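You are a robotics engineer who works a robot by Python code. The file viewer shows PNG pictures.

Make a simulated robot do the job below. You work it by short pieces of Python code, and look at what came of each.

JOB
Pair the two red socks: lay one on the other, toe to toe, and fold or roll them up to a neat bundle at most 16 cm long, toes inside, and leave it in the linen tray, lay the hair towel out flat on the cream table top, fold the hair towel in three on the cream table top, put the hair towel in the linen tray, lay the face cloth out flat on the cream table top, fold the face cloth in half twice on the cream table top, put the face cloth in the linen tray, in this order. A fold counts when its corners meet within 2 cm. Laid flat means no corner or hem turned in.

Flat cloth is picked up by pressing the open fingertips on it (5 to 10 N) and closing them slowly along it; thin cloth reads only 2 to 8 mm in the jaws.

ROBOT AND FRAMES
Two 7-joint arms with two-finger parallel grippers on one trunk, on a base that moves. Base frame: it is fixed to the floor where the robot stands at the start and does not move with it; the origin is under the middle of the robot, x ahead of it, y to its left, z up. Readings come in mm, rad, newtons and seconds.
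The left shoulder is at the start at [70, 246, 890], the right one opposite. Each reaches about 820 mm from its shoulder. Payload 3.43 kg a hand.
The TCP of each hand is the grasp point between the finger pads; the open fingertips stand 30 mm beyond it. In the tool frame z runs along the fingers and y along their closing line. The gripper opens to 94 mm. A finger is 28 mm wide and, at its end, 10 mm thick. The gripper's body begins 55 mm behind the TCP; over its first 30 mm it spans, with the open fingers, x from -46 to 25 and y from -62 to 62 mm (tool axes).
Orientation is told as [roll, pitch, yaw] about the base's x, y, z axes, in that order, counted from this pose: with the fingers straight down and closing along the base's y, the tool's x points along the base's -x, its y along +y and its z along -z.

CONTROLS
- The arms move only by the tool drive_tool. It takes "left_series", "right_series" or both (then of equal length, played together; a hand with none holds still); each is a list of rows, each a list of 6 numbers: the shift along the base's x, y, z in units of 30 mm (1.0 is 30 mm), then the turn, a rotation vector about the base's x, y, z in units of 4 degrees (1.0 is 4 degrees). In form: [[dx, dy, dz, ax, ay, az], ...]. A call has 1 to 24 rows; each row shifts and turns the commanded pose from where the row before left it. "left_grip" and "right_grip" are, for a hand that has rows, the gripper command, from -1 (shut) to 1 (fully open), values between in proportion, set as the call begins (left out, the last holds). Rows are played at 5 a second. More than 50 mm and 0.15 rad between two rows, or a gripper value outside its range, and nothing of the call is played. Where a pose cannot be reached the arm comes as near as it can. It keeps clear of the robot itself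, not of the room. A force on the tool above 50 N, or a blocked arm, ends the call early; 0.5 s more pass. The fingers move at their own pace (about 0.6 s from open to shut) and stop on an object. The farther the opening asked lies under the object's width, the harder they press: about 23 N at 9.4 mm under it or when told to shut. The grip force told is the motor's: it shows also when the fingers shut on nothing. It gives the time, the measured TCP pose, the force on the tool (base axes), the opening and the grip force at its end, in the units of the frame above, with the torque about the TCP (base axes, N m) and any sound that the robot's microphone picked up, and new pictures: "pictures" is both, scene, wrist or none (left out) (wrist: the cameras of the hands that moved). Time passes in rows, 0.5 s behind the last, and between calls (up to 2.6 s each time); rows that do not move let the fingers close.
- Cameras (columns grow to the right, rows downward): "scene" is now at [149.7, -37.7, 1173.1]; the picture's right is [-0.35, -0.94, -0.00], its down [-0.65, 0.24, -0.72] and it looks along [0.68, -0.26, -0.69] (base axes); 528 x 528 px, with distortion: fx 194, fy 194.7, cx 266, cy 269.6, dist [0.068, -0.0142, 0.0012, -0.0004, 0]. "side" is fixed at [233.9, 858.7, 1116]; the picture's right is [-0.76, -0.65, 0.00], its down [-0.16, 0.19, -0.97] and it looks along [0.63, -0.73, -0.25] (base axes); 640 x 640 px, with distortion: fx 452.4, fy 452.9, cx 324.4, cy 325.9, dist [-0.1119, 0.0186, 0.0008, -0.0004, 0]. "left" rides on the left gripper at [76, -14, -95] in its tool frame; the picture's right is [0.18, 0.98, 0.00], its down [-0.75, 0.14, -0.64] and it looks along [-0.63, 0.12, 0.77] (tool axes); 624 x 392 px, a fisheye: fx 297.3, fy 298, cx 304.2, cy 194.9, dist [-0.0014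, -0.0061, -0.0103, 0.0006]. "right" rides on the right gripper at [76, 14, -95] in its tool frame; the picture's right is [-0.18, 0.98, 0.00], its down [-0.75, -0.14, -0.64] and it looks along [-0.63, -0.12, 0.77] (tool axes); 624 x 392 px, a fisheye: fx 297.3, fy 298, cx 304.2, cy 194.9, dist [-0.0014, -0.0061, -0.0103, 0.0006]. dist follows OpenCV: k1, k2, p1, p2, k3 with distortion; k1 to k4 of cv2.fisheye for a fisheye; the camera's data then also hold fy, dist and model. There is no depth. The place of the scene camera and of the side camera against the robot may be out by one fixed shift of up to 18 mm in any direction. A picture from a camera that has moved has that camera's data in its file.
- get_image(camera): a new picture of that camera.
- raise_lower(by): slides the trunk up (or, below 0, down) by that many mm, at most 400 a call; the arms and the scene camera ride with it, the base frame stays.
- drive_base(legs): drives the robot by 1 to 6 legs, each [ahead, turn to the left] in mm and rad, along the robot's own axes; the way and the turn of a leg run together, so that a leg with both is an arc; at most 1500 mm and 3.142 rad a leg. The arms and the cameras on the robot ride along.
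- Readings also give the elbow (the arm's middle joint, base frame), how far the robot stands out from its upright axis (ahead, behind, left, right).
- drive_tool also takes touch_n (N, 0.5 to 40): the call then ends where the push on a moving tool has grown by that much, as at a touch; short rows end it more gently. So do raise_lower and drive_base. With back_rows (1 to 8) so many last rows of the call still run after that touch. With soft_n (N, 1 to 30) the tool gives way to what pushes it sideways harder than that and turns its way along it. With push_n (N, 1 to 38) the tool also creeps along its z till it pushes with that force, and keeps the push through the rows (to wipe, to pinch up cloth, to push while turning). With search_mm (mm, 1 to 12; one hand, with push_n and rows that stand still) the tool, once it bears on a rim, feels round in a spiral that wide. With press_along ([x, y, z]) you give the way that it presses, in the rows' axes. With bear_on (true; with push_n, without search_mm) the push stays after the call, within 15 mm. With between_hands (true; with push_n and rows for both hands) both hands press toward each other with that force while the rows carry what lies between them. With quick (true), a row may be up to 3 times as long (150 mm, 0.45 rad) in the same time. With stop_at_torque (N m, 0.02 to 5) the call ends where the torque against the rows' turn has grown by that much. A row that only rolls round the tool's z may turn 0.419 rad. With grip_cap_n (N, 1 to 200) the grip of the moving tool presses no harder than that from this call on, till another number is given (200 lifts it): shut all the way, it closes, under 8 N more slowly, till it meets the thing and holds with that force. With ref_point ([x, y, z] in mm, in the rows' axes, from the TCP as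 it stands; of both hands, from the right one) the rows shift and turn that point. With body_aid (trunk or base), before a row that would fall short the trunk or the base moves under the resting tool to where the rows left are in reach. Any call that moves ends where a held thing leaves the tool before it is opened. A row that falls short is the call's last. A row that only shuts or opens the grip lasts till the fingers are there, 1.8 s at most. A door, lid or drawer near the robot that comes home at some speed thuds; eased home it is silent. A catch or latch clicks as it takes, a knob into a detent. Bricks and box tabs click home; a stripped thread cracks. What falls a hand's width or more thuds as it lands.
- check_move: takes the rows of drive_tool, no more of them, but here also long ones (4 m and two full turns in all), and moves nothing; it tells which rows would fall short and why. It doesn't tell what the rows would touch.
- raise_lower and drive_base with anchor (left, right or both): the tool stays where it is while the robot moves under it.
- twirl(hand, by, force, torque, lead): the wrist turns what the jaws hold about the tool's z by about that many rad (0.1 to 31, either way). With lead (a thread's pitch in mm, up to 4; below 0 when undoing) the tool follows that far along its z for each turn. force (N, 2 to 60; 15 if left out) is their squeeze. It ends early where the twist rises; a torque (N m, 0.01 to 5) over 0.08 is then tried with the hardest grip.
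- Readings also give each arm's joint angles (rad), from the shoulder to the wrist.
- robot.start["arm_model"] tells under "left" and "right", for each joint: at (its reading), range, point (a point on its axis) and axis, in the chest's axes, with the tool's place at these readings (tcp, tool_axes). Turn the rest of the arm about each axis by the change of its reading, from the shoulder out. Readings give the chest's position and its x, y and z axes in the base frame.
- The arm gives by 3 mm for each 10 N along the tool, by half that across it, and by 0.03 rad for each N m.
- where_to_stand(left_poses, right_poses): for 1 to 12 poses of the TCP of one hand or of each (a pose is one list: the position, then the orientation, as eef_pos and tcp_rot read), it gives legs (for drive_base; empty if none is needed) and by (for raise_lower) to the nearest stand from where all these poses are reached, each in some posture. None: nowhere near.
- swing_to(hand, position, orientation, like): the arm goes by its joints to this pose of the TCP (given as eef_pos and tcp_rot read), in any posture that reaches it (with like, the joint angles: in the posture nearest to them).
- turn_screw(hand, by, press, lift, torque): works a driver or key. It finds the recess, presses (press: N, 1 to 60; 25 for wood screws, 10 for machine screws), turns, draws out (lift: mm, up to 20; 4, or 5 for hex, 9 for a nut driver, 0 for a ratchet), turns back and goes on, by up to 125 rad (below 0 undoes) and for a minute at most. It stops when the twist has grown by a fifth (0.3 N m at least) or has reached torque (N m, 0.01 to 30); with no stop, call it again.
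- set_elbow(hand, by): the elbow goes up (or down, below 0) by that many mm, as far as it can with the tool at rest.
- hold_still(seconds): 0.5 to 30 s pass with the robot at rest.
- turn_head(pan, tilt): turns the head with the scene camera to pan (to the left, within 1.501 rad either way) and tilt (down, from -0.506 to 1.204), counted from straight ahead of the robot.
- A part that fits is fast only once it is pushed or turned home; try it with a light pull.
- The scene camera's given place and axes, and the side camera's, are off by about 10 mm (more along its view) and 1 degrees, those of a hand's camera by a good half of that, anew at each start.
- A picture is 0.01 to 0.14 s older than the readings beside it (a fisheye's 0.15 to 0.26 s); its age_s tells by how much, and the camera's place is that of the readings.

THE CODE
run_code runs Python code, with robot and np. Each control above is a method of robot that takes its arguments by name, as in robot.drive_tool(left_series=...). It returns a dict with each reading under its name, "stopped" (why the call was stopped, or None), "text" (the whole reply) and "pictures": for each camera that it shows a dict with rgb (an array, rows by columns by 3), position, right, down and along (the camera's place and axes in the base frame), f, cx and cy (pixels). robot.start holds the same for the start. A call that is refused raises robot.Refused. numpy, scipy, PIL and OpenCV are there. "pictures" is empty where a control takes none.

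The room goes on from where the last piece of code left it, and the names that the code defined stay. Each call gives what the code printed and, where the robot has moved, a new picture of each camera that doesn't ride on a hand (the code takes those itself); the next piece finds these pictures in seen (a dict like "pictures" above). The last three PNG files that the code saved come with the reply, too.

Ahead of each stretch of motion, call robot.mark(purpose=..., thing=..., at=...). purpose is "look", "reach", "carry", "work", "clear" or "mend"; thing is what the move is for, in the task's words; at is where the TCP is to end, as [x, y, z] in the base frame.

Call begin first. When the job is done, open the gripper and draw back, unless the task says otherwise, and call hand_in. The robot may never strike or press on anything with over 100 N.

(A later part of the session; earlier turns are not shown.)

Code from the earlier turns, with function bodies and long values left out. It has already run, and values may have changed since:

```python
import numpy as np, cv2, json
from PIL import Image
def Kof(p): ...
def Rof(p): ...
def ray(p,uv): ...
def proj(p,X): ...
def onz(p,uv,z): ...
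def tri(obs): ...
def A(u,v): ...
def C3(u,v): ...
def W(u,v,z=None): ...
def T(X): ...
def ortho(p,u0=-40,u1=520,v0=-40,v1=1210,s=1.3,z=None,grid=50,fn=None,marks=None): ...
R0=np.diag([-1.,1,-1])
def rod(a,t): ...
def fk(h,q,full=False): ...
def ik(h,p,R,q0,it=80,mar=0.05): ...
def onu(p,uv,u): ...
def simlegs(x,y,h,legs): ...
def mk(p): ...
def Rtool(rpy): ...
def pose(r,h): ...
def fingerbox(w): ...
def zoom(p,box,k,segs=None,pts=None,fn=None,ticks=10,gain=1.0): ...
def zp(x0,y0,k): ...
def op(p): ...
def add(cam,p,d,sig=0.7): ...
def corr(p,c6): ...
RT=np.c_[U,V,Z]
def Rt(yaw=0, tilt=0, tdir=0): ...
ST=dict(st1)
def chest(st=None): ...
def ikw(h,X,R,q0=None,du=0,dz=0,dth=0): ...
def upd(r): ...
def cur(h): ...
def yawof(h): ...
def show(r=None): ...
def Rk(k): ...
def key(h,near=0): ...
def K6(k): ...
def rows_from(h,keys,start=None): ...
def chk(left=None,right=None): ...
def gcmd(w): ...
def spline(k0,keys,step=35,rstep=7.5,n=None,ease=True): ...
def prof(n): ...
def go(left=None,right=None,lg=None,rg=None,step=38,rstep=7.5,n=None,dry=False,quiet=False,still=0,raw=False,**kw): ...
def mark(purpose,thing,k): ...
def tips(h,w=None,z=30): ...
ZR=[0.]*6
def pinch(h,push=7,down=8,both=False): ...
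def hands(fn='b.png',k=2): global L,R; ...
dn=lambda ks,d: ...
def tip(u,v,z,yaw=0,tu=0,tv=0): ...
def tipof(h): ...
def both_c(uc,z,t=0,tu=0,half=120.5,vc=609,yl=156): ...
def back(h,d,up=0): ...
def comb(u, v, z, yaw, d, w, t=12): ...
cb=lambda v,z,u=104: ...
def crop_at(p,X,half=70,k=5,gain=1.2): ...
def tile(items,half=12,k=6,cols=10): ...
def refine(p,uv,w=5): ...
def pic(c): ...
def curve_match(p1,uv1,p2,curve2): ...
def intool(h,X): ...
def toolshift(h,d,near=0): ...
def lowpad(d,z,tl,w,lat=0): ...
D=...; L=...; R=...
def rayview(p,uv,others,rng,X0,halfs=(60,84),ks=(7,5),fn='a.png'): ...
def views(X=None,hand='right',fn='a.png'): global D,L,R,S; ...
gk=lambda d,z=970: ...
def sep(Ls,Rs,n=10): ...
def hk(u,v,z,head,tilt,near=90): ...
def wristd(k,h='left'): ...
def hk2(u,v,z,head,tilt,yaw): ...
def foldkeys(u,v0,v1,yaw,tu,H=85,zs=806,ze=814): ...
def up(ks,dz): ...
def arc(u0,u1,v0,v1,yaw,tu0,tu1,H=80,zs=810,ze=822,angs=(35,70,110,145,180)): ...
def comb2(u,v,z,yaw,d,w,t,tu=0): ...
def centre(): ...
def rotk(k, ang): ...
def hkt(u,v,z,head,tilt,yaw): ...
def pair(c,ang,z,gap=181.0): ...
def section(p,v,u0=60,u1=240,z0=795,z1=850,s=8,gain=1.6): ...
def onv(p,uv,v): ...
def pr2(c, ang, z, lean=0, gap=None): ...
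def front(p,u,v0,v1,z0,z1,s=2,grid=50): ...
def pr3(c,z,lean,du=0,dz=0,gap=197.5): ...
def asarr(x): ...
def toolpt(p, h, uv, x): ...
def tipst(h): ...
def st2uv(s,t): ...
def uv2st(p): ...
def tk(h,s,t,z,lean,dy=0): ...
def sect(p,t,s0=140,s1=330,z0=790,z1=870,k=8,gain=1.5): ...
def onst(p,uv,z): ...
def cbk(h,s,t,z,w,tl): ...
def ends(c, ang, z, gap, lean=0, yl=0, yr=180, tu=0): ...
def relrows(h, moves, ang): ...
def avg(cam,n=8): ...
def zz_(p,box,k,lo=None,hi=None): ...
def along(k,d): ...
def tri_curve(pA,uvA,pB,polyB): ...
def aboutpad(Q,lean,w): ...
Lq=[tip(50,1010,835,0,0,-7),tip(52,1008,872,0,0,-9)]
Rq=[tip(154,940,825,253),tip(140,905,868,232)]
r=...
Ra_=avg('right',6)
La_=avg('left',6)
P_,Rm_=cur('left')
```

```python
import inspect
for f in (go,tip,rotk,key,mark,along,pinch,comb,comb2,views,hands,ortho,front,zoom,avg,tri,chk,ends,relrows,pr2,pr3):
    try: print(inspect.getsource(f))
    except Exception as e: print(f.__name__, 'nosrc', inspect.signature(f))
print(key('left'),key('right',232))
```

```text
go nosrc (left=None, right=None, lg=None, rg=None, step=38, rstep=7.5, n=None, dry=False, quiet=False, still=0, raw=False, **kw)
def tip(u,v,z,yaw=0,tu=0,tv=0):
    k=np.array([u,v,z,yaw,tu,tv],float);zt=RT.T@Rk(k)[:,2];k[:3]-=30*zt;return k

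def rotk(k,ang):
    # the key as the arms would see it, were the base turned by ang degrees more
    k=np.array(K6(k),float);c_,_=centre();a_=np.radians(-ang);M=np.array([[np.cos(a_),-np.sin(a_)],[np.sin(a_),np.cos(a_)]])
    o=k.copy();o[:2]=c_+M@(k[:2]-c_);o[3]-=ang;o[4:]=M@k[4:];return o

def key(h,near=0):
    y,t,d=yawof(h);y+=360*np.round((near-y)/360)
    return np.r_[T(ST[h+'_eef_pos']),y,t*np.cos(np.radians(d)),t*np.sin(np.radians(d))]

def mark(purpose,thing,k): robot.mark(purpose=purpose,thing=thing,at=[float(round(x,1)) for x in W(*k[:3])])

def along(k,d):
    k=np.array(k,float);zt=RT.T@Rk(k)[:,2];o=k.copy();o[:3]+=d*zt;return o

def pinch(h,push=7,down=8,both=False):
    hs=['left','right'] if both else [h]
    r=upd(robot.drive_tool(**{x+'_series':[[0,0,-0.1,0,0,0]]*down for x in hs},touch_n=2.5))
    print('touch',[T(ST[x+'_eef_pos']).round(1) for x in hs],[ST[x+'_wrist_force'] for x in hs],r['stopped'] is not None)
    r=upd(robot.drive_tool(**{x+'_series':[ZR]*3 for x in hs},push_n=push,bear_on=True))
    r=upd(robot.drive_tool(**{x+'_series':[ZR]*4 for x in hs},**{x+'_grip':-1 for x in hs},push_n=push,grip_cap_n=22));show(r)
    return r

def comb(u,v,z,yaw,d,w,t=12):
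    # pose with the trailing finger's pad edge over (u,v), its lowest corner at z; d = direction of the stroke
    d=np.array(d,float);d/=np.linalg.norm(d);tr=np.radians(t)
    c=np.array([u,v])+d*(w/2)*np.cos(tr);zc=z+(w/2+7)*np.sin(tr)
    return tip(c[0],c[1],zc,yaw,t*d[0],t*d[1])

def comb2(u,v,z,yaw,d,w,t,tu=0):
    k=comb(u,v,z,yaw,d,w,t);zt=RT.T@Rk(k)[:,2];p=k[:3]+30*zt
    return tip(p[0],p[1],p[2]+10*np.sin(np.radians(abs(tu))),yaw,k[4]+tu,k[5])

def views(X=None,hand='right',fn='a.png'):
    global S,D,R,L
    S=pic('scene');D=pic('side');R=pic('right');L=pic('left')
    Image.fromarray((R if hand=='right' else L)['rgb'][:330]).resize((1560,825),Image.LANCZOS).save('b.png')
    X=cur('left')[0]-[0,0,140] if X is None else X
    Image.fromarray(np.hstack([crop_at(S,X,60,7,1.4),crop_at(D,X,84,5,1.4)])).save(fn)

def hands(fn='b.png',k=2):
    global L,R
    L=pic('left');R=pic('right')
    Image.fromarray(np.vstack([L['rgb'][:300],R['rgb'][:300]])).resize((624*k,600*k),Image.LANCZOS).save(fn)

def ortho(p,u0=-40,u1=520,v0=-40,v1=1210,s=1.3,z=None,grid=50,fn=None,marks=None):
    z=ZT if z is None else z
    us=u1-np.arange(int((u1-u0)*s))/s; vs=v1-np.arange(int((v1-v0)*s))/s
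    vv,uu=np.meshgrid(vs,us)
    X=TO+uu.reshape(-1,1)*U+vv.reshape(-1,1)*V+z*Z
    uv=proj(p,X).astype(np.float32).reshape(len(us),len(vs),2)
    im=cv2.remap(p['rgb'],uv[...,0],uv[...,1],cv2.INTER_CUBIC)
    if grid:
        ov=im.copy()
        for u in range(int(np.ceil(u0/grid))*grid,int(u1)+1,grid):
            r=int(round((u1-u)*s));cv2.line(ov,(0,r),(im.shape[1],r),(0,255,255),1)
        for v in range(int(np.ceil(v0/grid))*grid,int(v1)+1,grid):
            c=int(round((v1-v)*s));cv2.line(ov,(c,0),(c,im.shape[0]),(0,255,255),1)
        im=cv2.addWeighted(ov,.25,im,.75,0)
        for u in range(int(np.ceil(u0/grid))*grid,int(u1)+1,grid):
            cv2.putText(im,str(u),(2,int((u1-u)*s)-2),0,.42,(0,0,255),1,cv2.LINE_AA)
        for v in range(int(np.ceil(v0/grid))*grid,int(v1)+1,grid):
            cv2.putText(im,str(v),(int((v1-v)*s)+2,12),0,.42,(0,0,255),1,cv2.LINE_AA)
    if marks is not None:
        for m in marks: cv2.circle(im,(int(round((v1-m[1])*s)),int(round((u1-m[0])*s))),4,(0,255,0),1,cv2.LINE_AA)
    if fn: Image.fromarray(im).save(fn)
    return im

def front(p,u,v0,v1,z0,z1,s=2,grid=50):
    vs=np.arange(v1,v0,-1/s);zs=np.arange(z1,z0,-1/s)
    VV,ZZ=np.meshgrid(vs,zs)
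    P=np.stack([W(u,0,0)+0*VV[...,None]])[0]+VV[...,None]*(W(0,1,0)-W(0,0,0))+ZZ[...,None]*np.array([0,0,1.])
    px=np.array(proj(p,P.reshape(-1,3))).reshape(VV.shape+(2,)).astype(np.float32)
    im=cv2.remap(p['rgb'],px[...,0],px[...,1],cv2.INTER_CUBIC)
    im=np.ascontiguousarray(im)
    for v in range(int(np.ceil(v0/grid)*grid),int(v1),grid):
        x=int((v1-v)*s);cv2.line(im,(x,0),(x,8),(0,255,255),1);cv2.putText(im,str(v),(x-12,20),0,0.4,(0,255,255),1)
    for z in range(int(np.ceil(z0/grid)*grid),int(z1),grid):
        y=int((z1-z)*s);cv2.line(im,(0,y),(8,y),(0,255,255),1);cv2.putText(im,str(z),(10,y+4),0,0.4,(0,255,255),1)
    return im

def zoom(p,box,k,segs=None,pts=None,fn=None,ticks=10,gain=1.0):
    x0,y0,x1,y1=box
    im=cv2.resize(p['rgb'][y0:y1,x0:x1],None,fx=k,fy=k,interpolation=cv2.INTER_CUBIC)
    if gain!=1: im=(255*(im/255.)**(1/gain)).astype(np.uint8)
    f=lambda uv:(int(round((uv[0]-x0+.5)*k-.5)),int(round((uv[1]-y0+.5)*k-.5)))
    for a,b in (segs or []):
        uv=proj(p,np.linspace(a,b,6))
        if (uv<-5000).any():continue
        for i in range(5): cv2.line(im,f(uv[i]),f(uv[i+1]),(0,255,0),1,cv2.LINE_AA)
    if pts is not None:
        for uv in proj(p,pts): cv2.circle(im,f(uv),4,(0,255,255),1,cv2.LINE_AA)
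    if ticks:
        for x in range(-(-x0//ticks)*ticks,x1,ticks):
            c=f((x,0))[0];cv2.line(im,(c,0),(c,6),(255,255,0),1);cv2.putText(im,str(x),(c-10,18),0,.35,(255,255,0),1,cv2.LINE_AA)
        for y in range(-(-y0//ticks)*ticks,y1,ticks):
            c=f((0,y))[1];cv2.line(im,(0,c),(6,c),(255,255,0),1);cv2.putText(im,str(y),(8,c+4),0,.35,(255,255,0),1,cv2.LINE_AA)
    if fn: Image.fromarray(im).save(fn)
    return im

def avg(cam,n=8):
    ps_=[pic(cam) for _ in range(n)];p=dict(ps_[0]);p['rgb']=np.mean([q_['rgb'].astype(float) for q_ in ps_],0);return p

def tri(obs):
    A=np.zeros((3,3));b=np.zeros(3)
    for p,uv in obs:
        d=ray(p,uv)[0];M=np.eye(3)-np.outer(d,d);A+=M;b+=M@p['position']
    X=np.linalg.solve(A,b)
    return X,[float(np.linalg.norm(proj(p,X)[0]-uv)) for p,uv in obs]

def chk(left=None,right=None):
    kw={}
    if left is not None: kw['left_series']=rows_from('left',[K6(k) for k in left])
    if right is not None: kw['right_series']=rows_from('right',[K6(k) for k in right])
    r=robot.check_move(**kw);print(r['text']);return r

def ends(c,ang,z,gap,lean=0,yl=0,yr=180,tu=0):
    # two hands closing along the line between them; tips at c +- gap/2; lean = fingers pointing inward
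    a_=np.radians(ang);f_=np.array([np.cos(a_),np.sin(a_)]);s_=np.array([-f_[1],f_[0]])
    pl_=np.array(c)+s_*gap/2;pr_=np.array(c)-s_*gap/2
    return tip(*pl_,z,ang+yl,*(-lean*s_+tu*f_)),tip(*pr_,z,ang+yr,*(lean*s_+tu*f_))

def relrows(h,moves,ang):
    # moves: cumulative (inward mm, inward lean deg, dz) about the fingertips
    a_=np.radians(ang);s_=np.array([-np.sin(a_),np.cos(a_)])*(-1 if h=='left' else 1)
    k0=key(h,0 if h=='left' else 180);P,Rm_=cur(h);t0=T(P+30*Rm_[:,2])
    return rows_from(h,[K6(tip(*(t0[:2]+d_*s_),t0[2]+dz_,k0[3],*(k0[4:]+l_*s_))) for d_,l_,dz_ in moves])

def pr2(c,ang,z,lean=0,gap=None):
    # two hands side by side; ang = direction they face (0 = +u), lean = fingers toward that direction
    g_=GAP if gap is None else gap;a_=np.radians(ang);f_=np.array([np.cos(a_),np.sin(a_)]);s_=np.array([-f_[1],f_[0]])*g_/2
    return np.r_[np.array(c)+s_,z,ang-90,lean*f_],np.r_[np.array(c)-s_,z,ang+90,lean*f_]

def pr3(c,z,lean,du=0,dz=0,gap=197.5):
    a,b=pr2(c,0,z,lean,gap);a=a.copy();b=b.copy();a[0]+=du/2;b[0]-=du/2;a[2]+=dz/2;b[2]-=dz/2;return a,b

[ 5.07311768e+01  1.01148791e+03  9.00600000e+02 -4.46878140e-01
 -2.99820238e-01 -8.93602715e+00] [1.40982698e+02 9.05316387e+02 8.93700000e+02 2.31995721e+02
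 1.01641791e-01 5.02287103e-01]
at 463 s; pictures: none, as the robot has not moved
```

```python
views(W(95,980,840),'left');hands('c.png')
print(centre())
print({k:v for k,v in ST.items() if 'grip' in k or 'open' in k or 'force' in k})
```

```text
(array([-281.4105094 ,  586.87733803]), np.float64(35.860733422371055))
{'left_wrist_force': [0.5, 0.5, 0.4], 'left_grip_width': 6.3, 'left_gripper_force': 23.1, 'right_wrist_force': [-0.4, -0.4, 0.6], 'right_grip_width': 6.3, 'right_gripper_force': 8.0, 'left_mean force': [0.01, -0.07, 0.11], 'right_mean force': [-0.39, -0.84, 6.91]}
at 463 s; pictures: b.png, a.png, c.png
```

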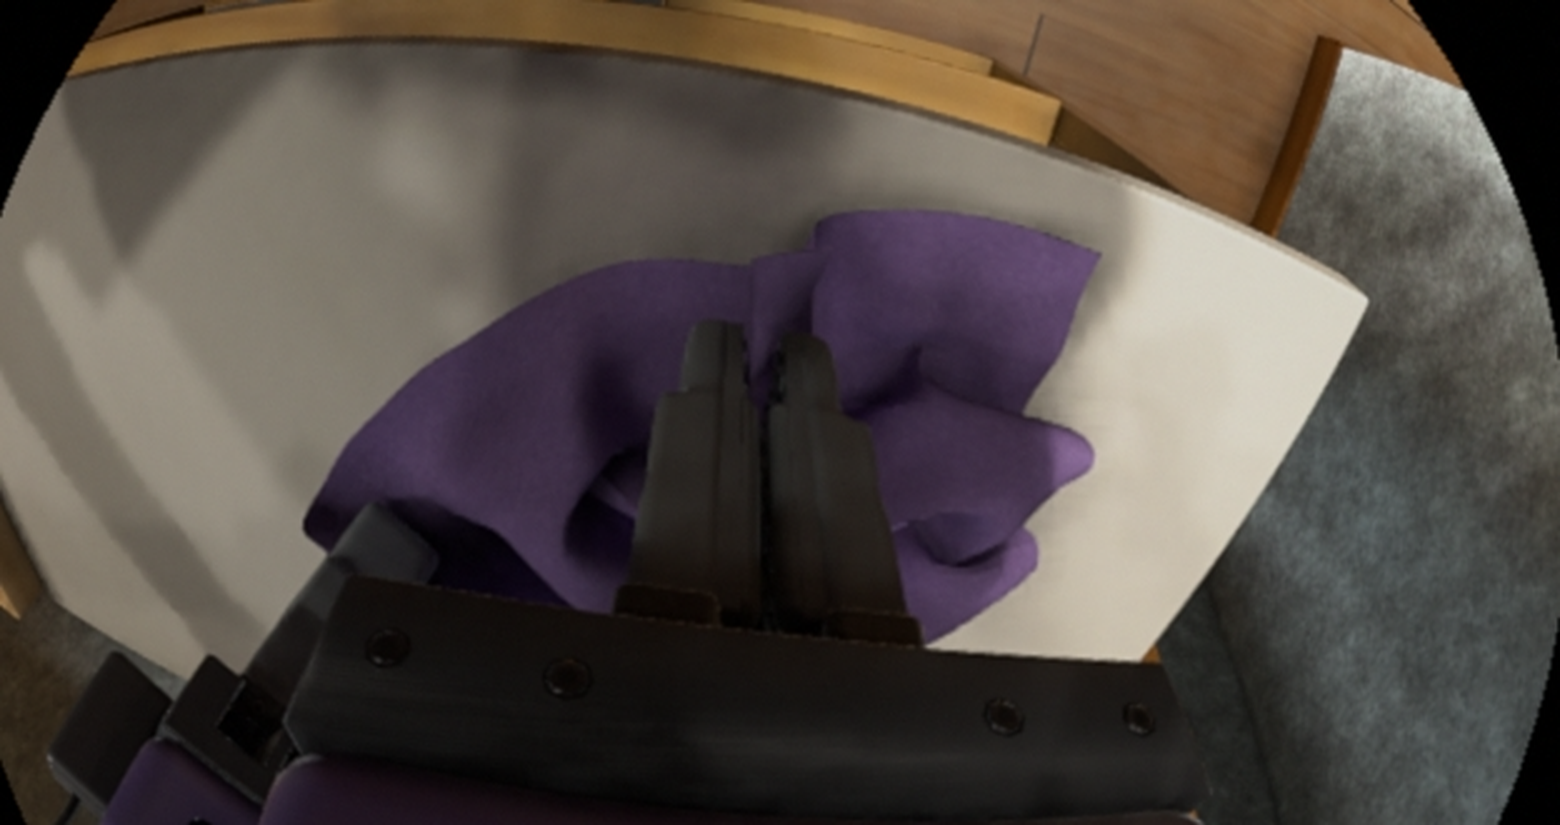

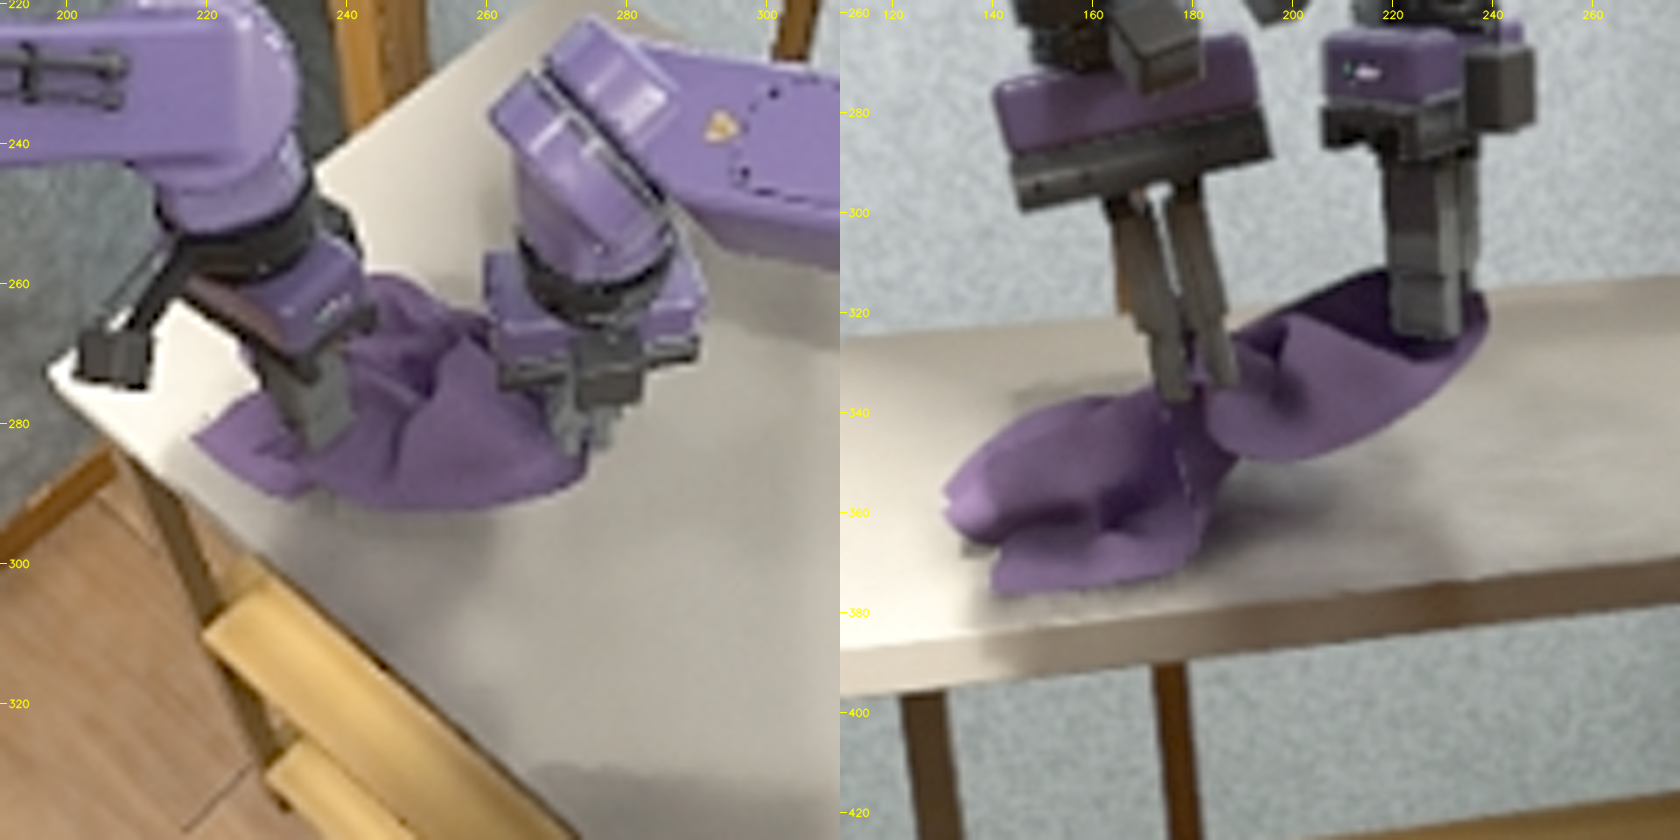

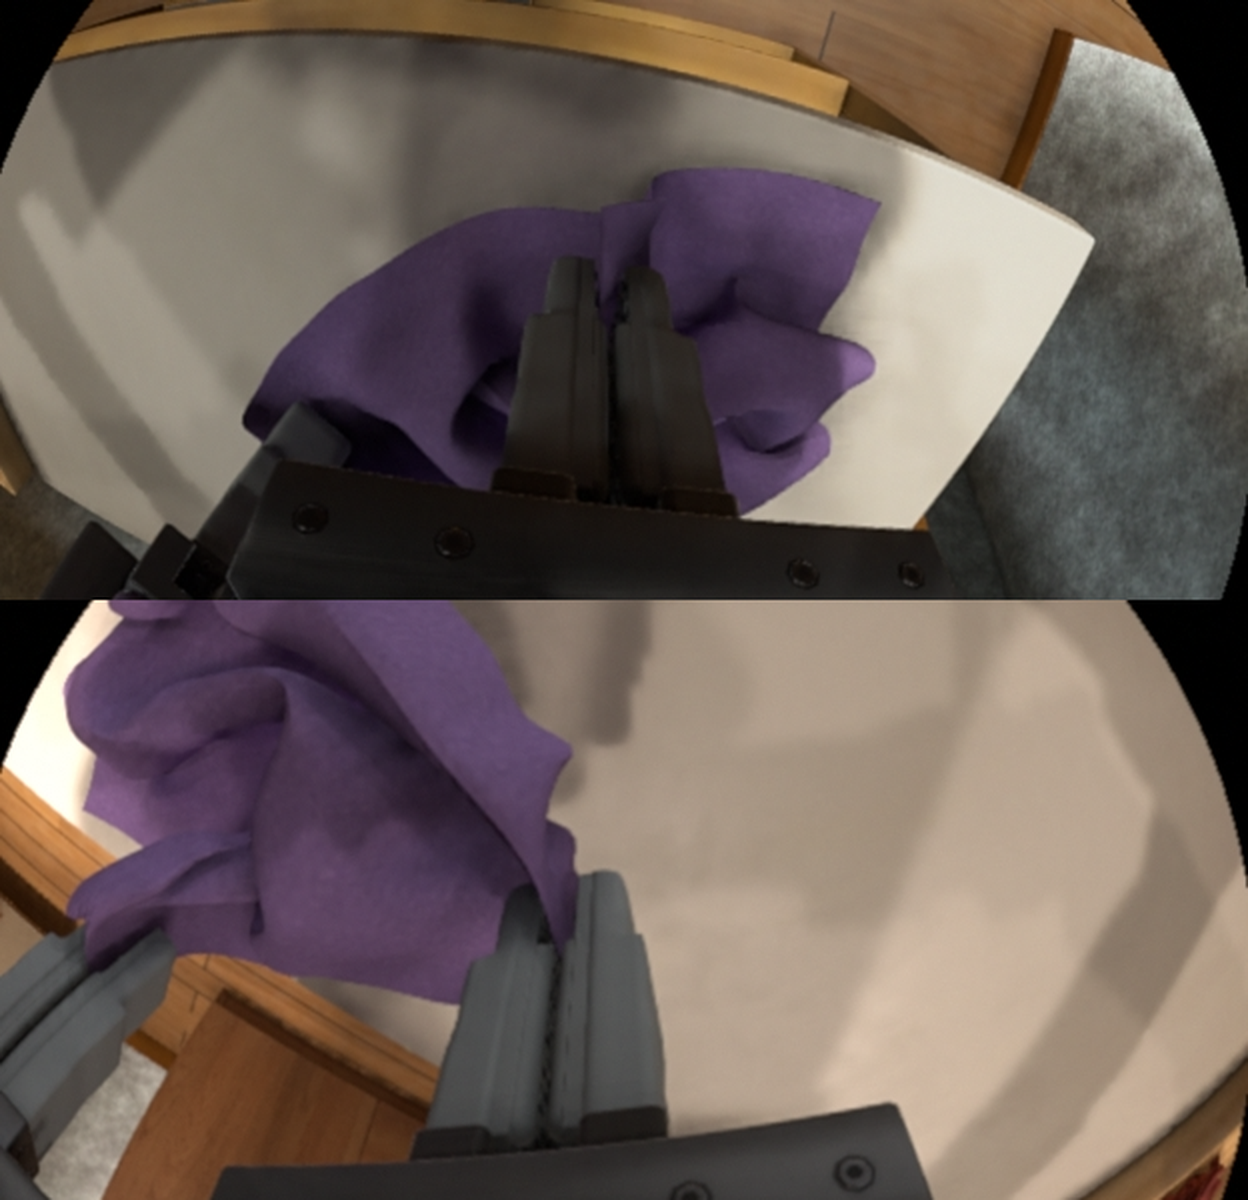

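```python
kl=[tip(58,1003,960,12,0,-5),tip(70,1000,1110,36,0,0)]
kr=[tip(146,895,960,215),tip(178,851,1110,180)]
print(np.linalg.norm(kl[-1][:2]-kr[-1][:2]))
r=go(left=kl,right=kr,dry=True,step=28);ok='every row' in r['text']
if ok:
    mark('carry','face cloth',kl[-1]);r=go(left=kl,right=kr,step=28)
    views(W(120,925,960),'left');hands('c.png')
```

```text
184.0244548966251
12 rows: every row is in reach
L uvz [  72.4  996.9 1141.8] yaw,tilt,dir [ 35.9   1.1 -57. ] w 6.3 gf 23.3 F [-0.5, -14.6, 0.6] q [ 2.24  0.49  1.02  1.55 -0.46 -1.69  1.36] elb [-259. 1049. 1363.]
R uvz [ 177.1  853.  1141. ] yaw,tilt,dir [-179.9    1.1  156.2] w 6.9 gf 9.1 F [0.0, 13.9, -0.1] q [1.96 0.38 1.4  1.43 1.32 1.93 1.02] elb [ 177.  517. 1315.]
stopped: None clock 465.7
left joints allow a turn about the tool's z of: [5.236, -2.443]
right joints allow a turn about the tool's z of: [2.094, -4.014]
at 468 s; pictures: scene, side, b.png, a.png, c.png
```

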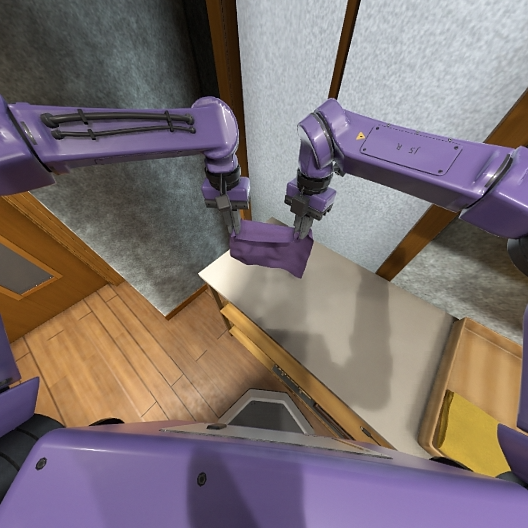

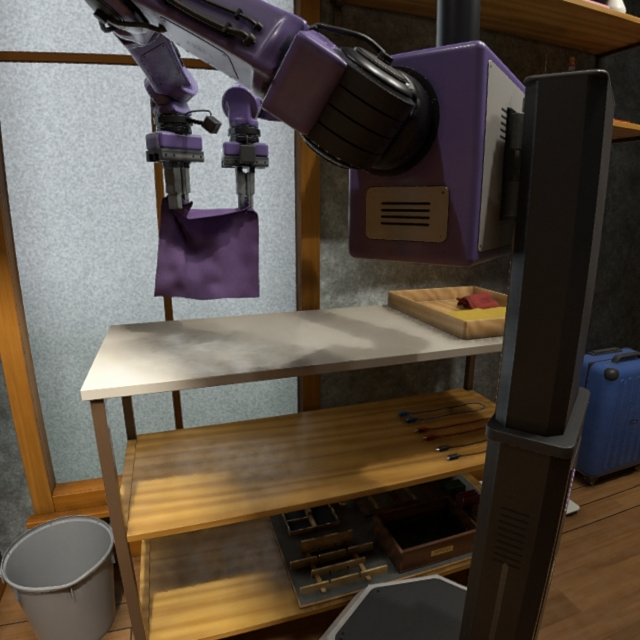

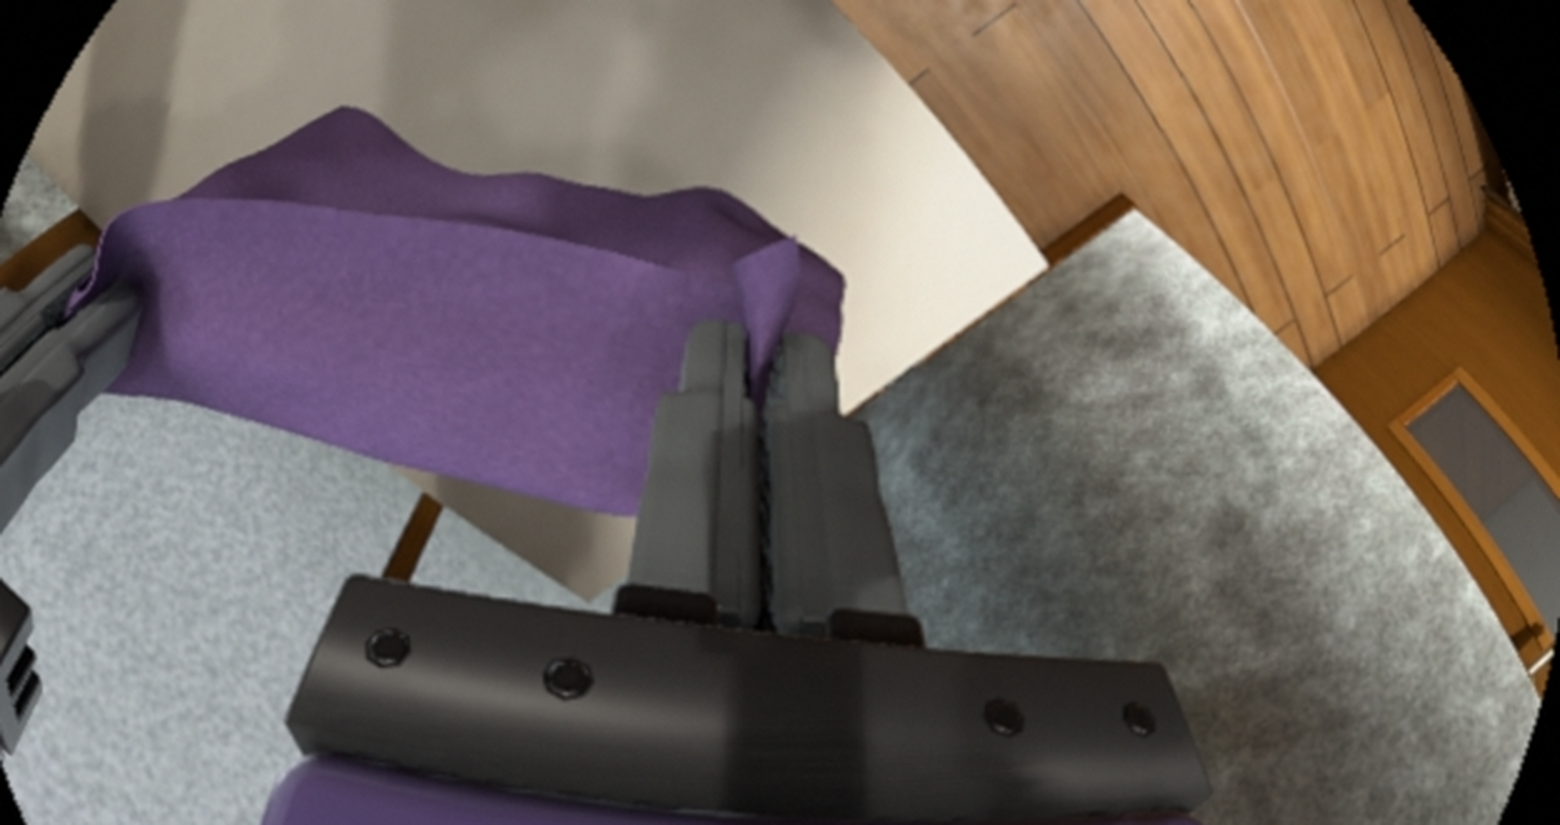

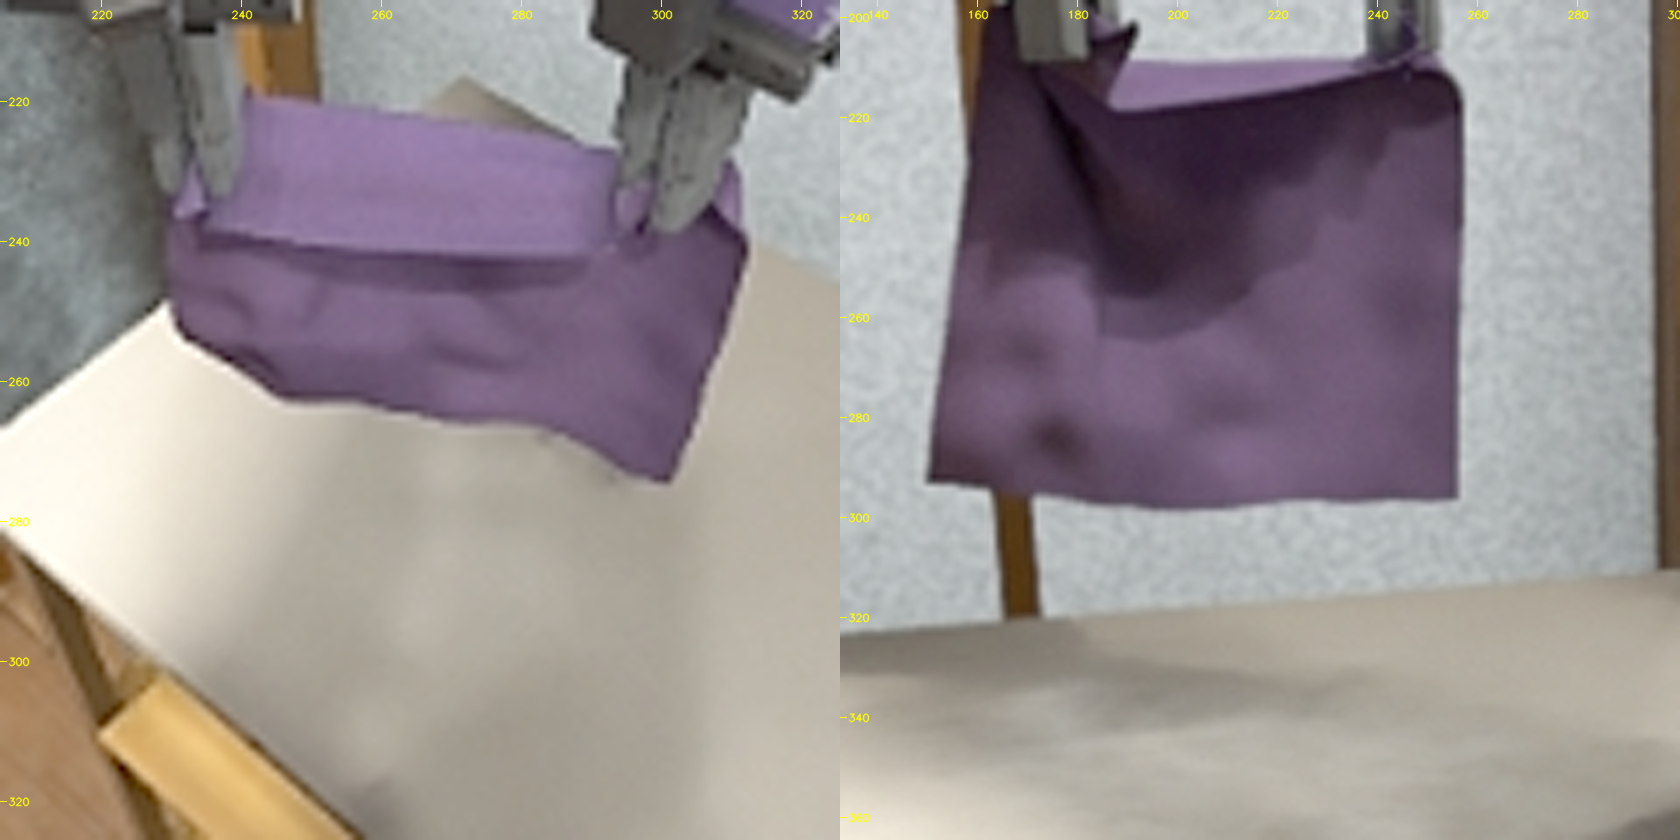

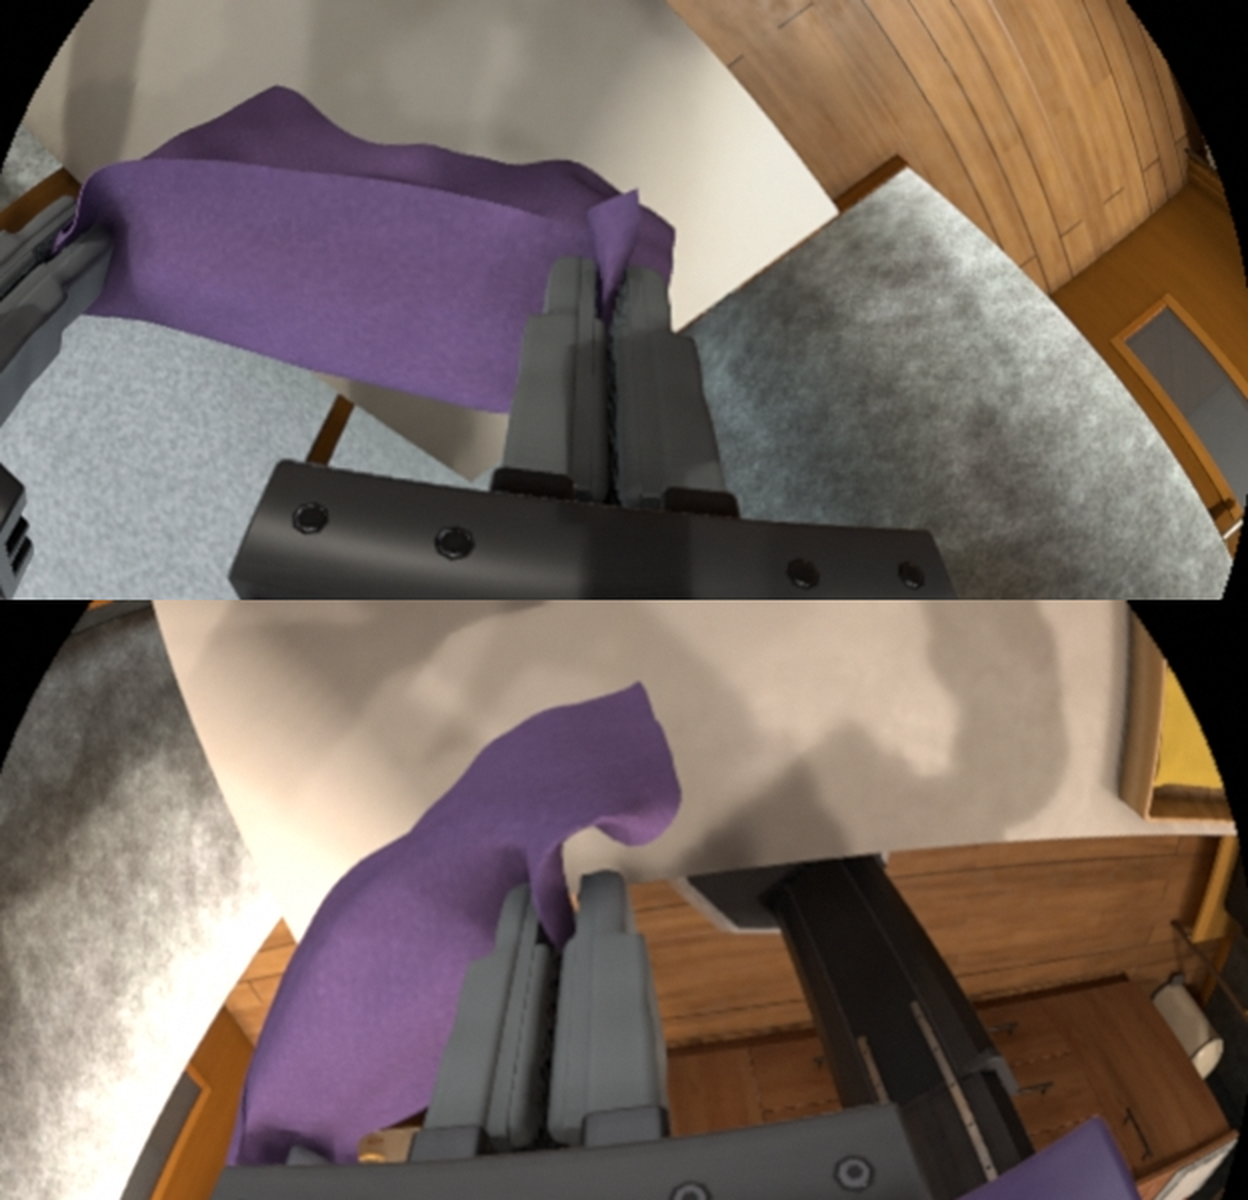

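```python
S=avg('scene',6);D=avg('side',6);L=avg('left',4);R=avg('right',4)
for p in (S,D,L,R): p['rgb']=p['rgb'].clip(0,255).astype(np.uint8)
X,e=tri([(S,(301.2,274.2)),(D,(256,296)),(L,(138,42)),(R,(320,41.5))]);print('BR',T(X).round(0),e)
X,e=tri([(S,(230,249)),(D,(150,293)),(L,(337,112))]);print('BL',T(X).round(0),e)
X,e=tri([(S,(230.5,236)),(D,(191.5,201.5)),(L,(318,95))]);print('TL',T(X).round(0),e)
a=zoom(S,(220,210,320,285),8);b=zoom(D,(140,185,270,305),5)
Image.fromarray(np.hstack([a,b])).save('a.png')
print(centre())
```

```text
BR [191. 830. 914.] [2.1411534096878015, 1.4062649615197882, 3.191478863021486, 4.451908665613155]
BL [  84. 1060.  956.] [3.5533500785922265, 2.5699283760999942, 7.9483332346016855]
TL [  40.  973. 1124.] [0.7525128693063762, 1.5499087606892872, 5.276064214375791]
(array([-281.4105094 ,  586.87733803]), np.float64(35.860733422371055))
at 468 s; pictures: a.png
```

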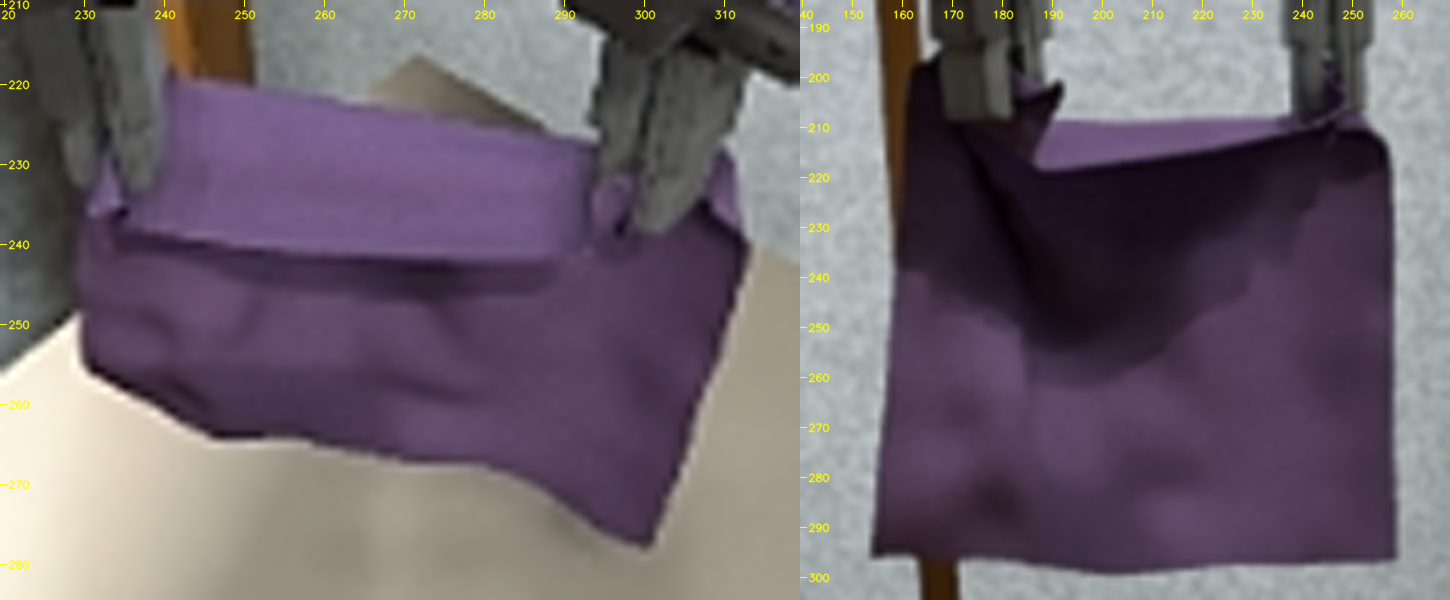

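```python
X,e=tri([(S,(300.6,278)),(D,(259,296.5))]);print('BR',T(X).round(0),e)
X,e=tri([(S,(230,255)),(D,(154,296))]);print('BL',T(X).round(0),e)
X,e=tri([(S,(229.5,249)),(D,(154,296))]);print('BL',T(X).round(0),e)
Image.fromarray(np.vstack([zoom(L,(0,0,400,260),3,ticks=20),zoom(R,(80,0,480,290),3,ticks=20)])).save('a.png')
```

```text
BR [187. 826. 910.] [0.28190507701303436, 0.41844331217895914]
BL [  79. 1054.  948.] [0.988953938866567, 1.7939763929382857]
BL [  91. 1061.  952.] [3.634654517568648, 6.549382200967931]
at 468 s; pictures: a.png
```

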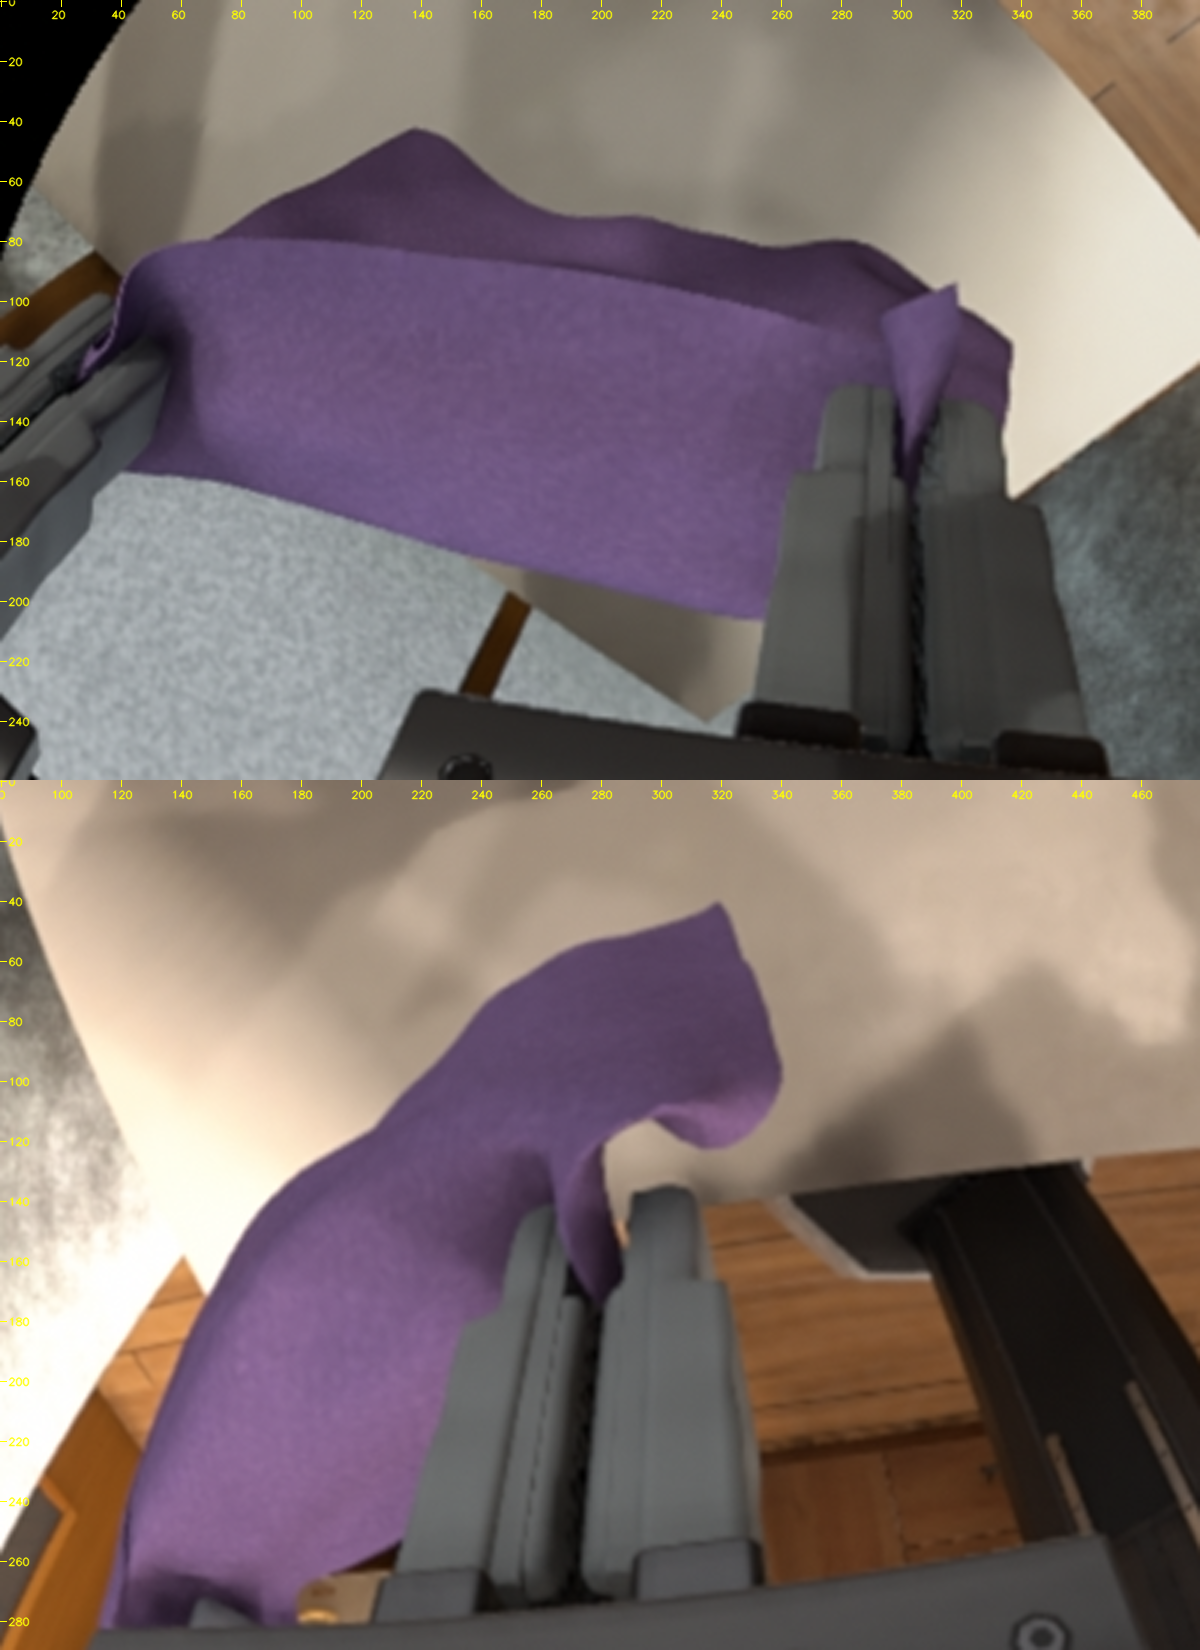

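```python
ang=centre()[1]
tl=tip(343,655+85.5,1022,0);tr_=tip(343,655-85.5,1048,144)
print(np.linalg.norm(tl[:3]-tr_[:3]))
kl=rotk(tl,-ang);kr=rotk(tr_,-ang);print(kl.round(1),kr.round(1))
r=go(left=[kl],right=[kr],dry=True,step=24);ok='every row' in r['text']
if ok:
    mark('carry','face cloth',tl);r=go(left=[kl],right=[kr],step=24)
    print({k:v for k,v in ST.items() if 'elbow' in k})
```

```text
172.96531444194238
[ 134.6 1077.2 1052.    35.9    0.     0. ] [ 234.8  938.6 1078.   179.9    0.     0. ]
7 rows: every row is in reach
L uvz [ 135.7 1076.6 1051.8] yaw,tilt,dir [ 35.7   0.5 111.7] w 6.3 gf 22.6 F [-0.2, -10.2, 0.7] q [ 1.92  0.34  1.02  1.1  -0.59 -1.64  1.1 ] elb [-193. 1045. 1294.]
code14:15: RuntimeWarning: invalid value encountered in arccos
  R=RT.T@cur(h)[1];z=R[:,2];tilt=np.degrees(np.arccos(-z[2]));td=np.degrees(np.arctan2(z[1],z[0]))
R uvz [ 232.3  938.1 1077.6] yaw,tilt,dir [nan nan  0.] w 6.1 gf 7.6 F [-0.1, 8.6, -1.8] q [1.78 0.   1.31 0.76 1.3  1.88 0.76] elb [ 134.  617. 1267.]
stopped: None clock 470.3
left joints allow a turn about the tool's z of: [4.538, -2.618]
right joints allow a turn about the tool's z of: [2.269, -3.665]
{'left_elbow': [815.7, 559.0, 1293.6], 'right_elbow': [879.1, 23.7, 1267.2]}
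at 470 s; pictures: scene, side
```

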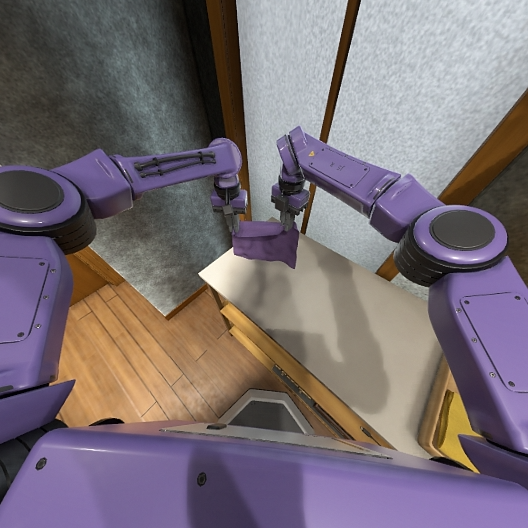

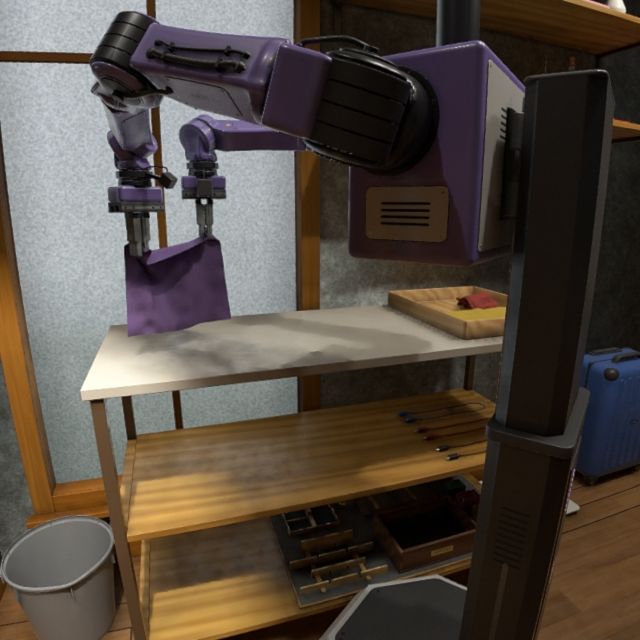

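```python
def yawof(h):
    R=RT.T@cur(h)[1];z=R[:,2];tilt=np.degrees(np.arccos(np.clip(-z[2],-1,1)));td=np.degrees(np.arctan2(z[1],z[0]))
    Ry=(RT.T@Rt(0,tilt,td)@R0.T).T@R@R0.T
    return np.degrees(np.arctan2(Ry[1,0],Ry[0,0])),tilt,td
print(key('right',180))
mark('carry','face cloth',tl)
r=upd(robot.drive_base(legs=[[0,-float(np.radians(ang))]]));show(r);print(centre())
views(W(343,655,940),'left');hands('c.png')
```

```text
[ 232.26395414  938.14065166 1077.6         179.67314       0.
    0.        ]
L uvz [ 342.2  741.7 1050.2] yaw,tilt,dir [ 0.3  0.3 59.3] w 6.3 gf 23.2 F [-6.8, -9.9, 2.0] q [ 1.92  0.34  1.02  1.09 -0.59 -1.64  1.1 ] elb [  58.  907. 1296.]
R uvz [ 339.   574.  1077.7] yaw,tilt,dir [ 1.441e+02  1.000e-01 -3.590e+01] w 2.6 gf 23.1 F [6.5, 9.0, -1.9] q [1.78 0.   1.31 0.76 1.3  1.88 0.76] elb [  74.  371. 1264.]
stopped: None clock 472.8
(array([-281.41949178,  590.23887329]), np.float64(0.16546278572076528))
at 474 s; pictures: scene, side, b.png, a.png, c.png
```

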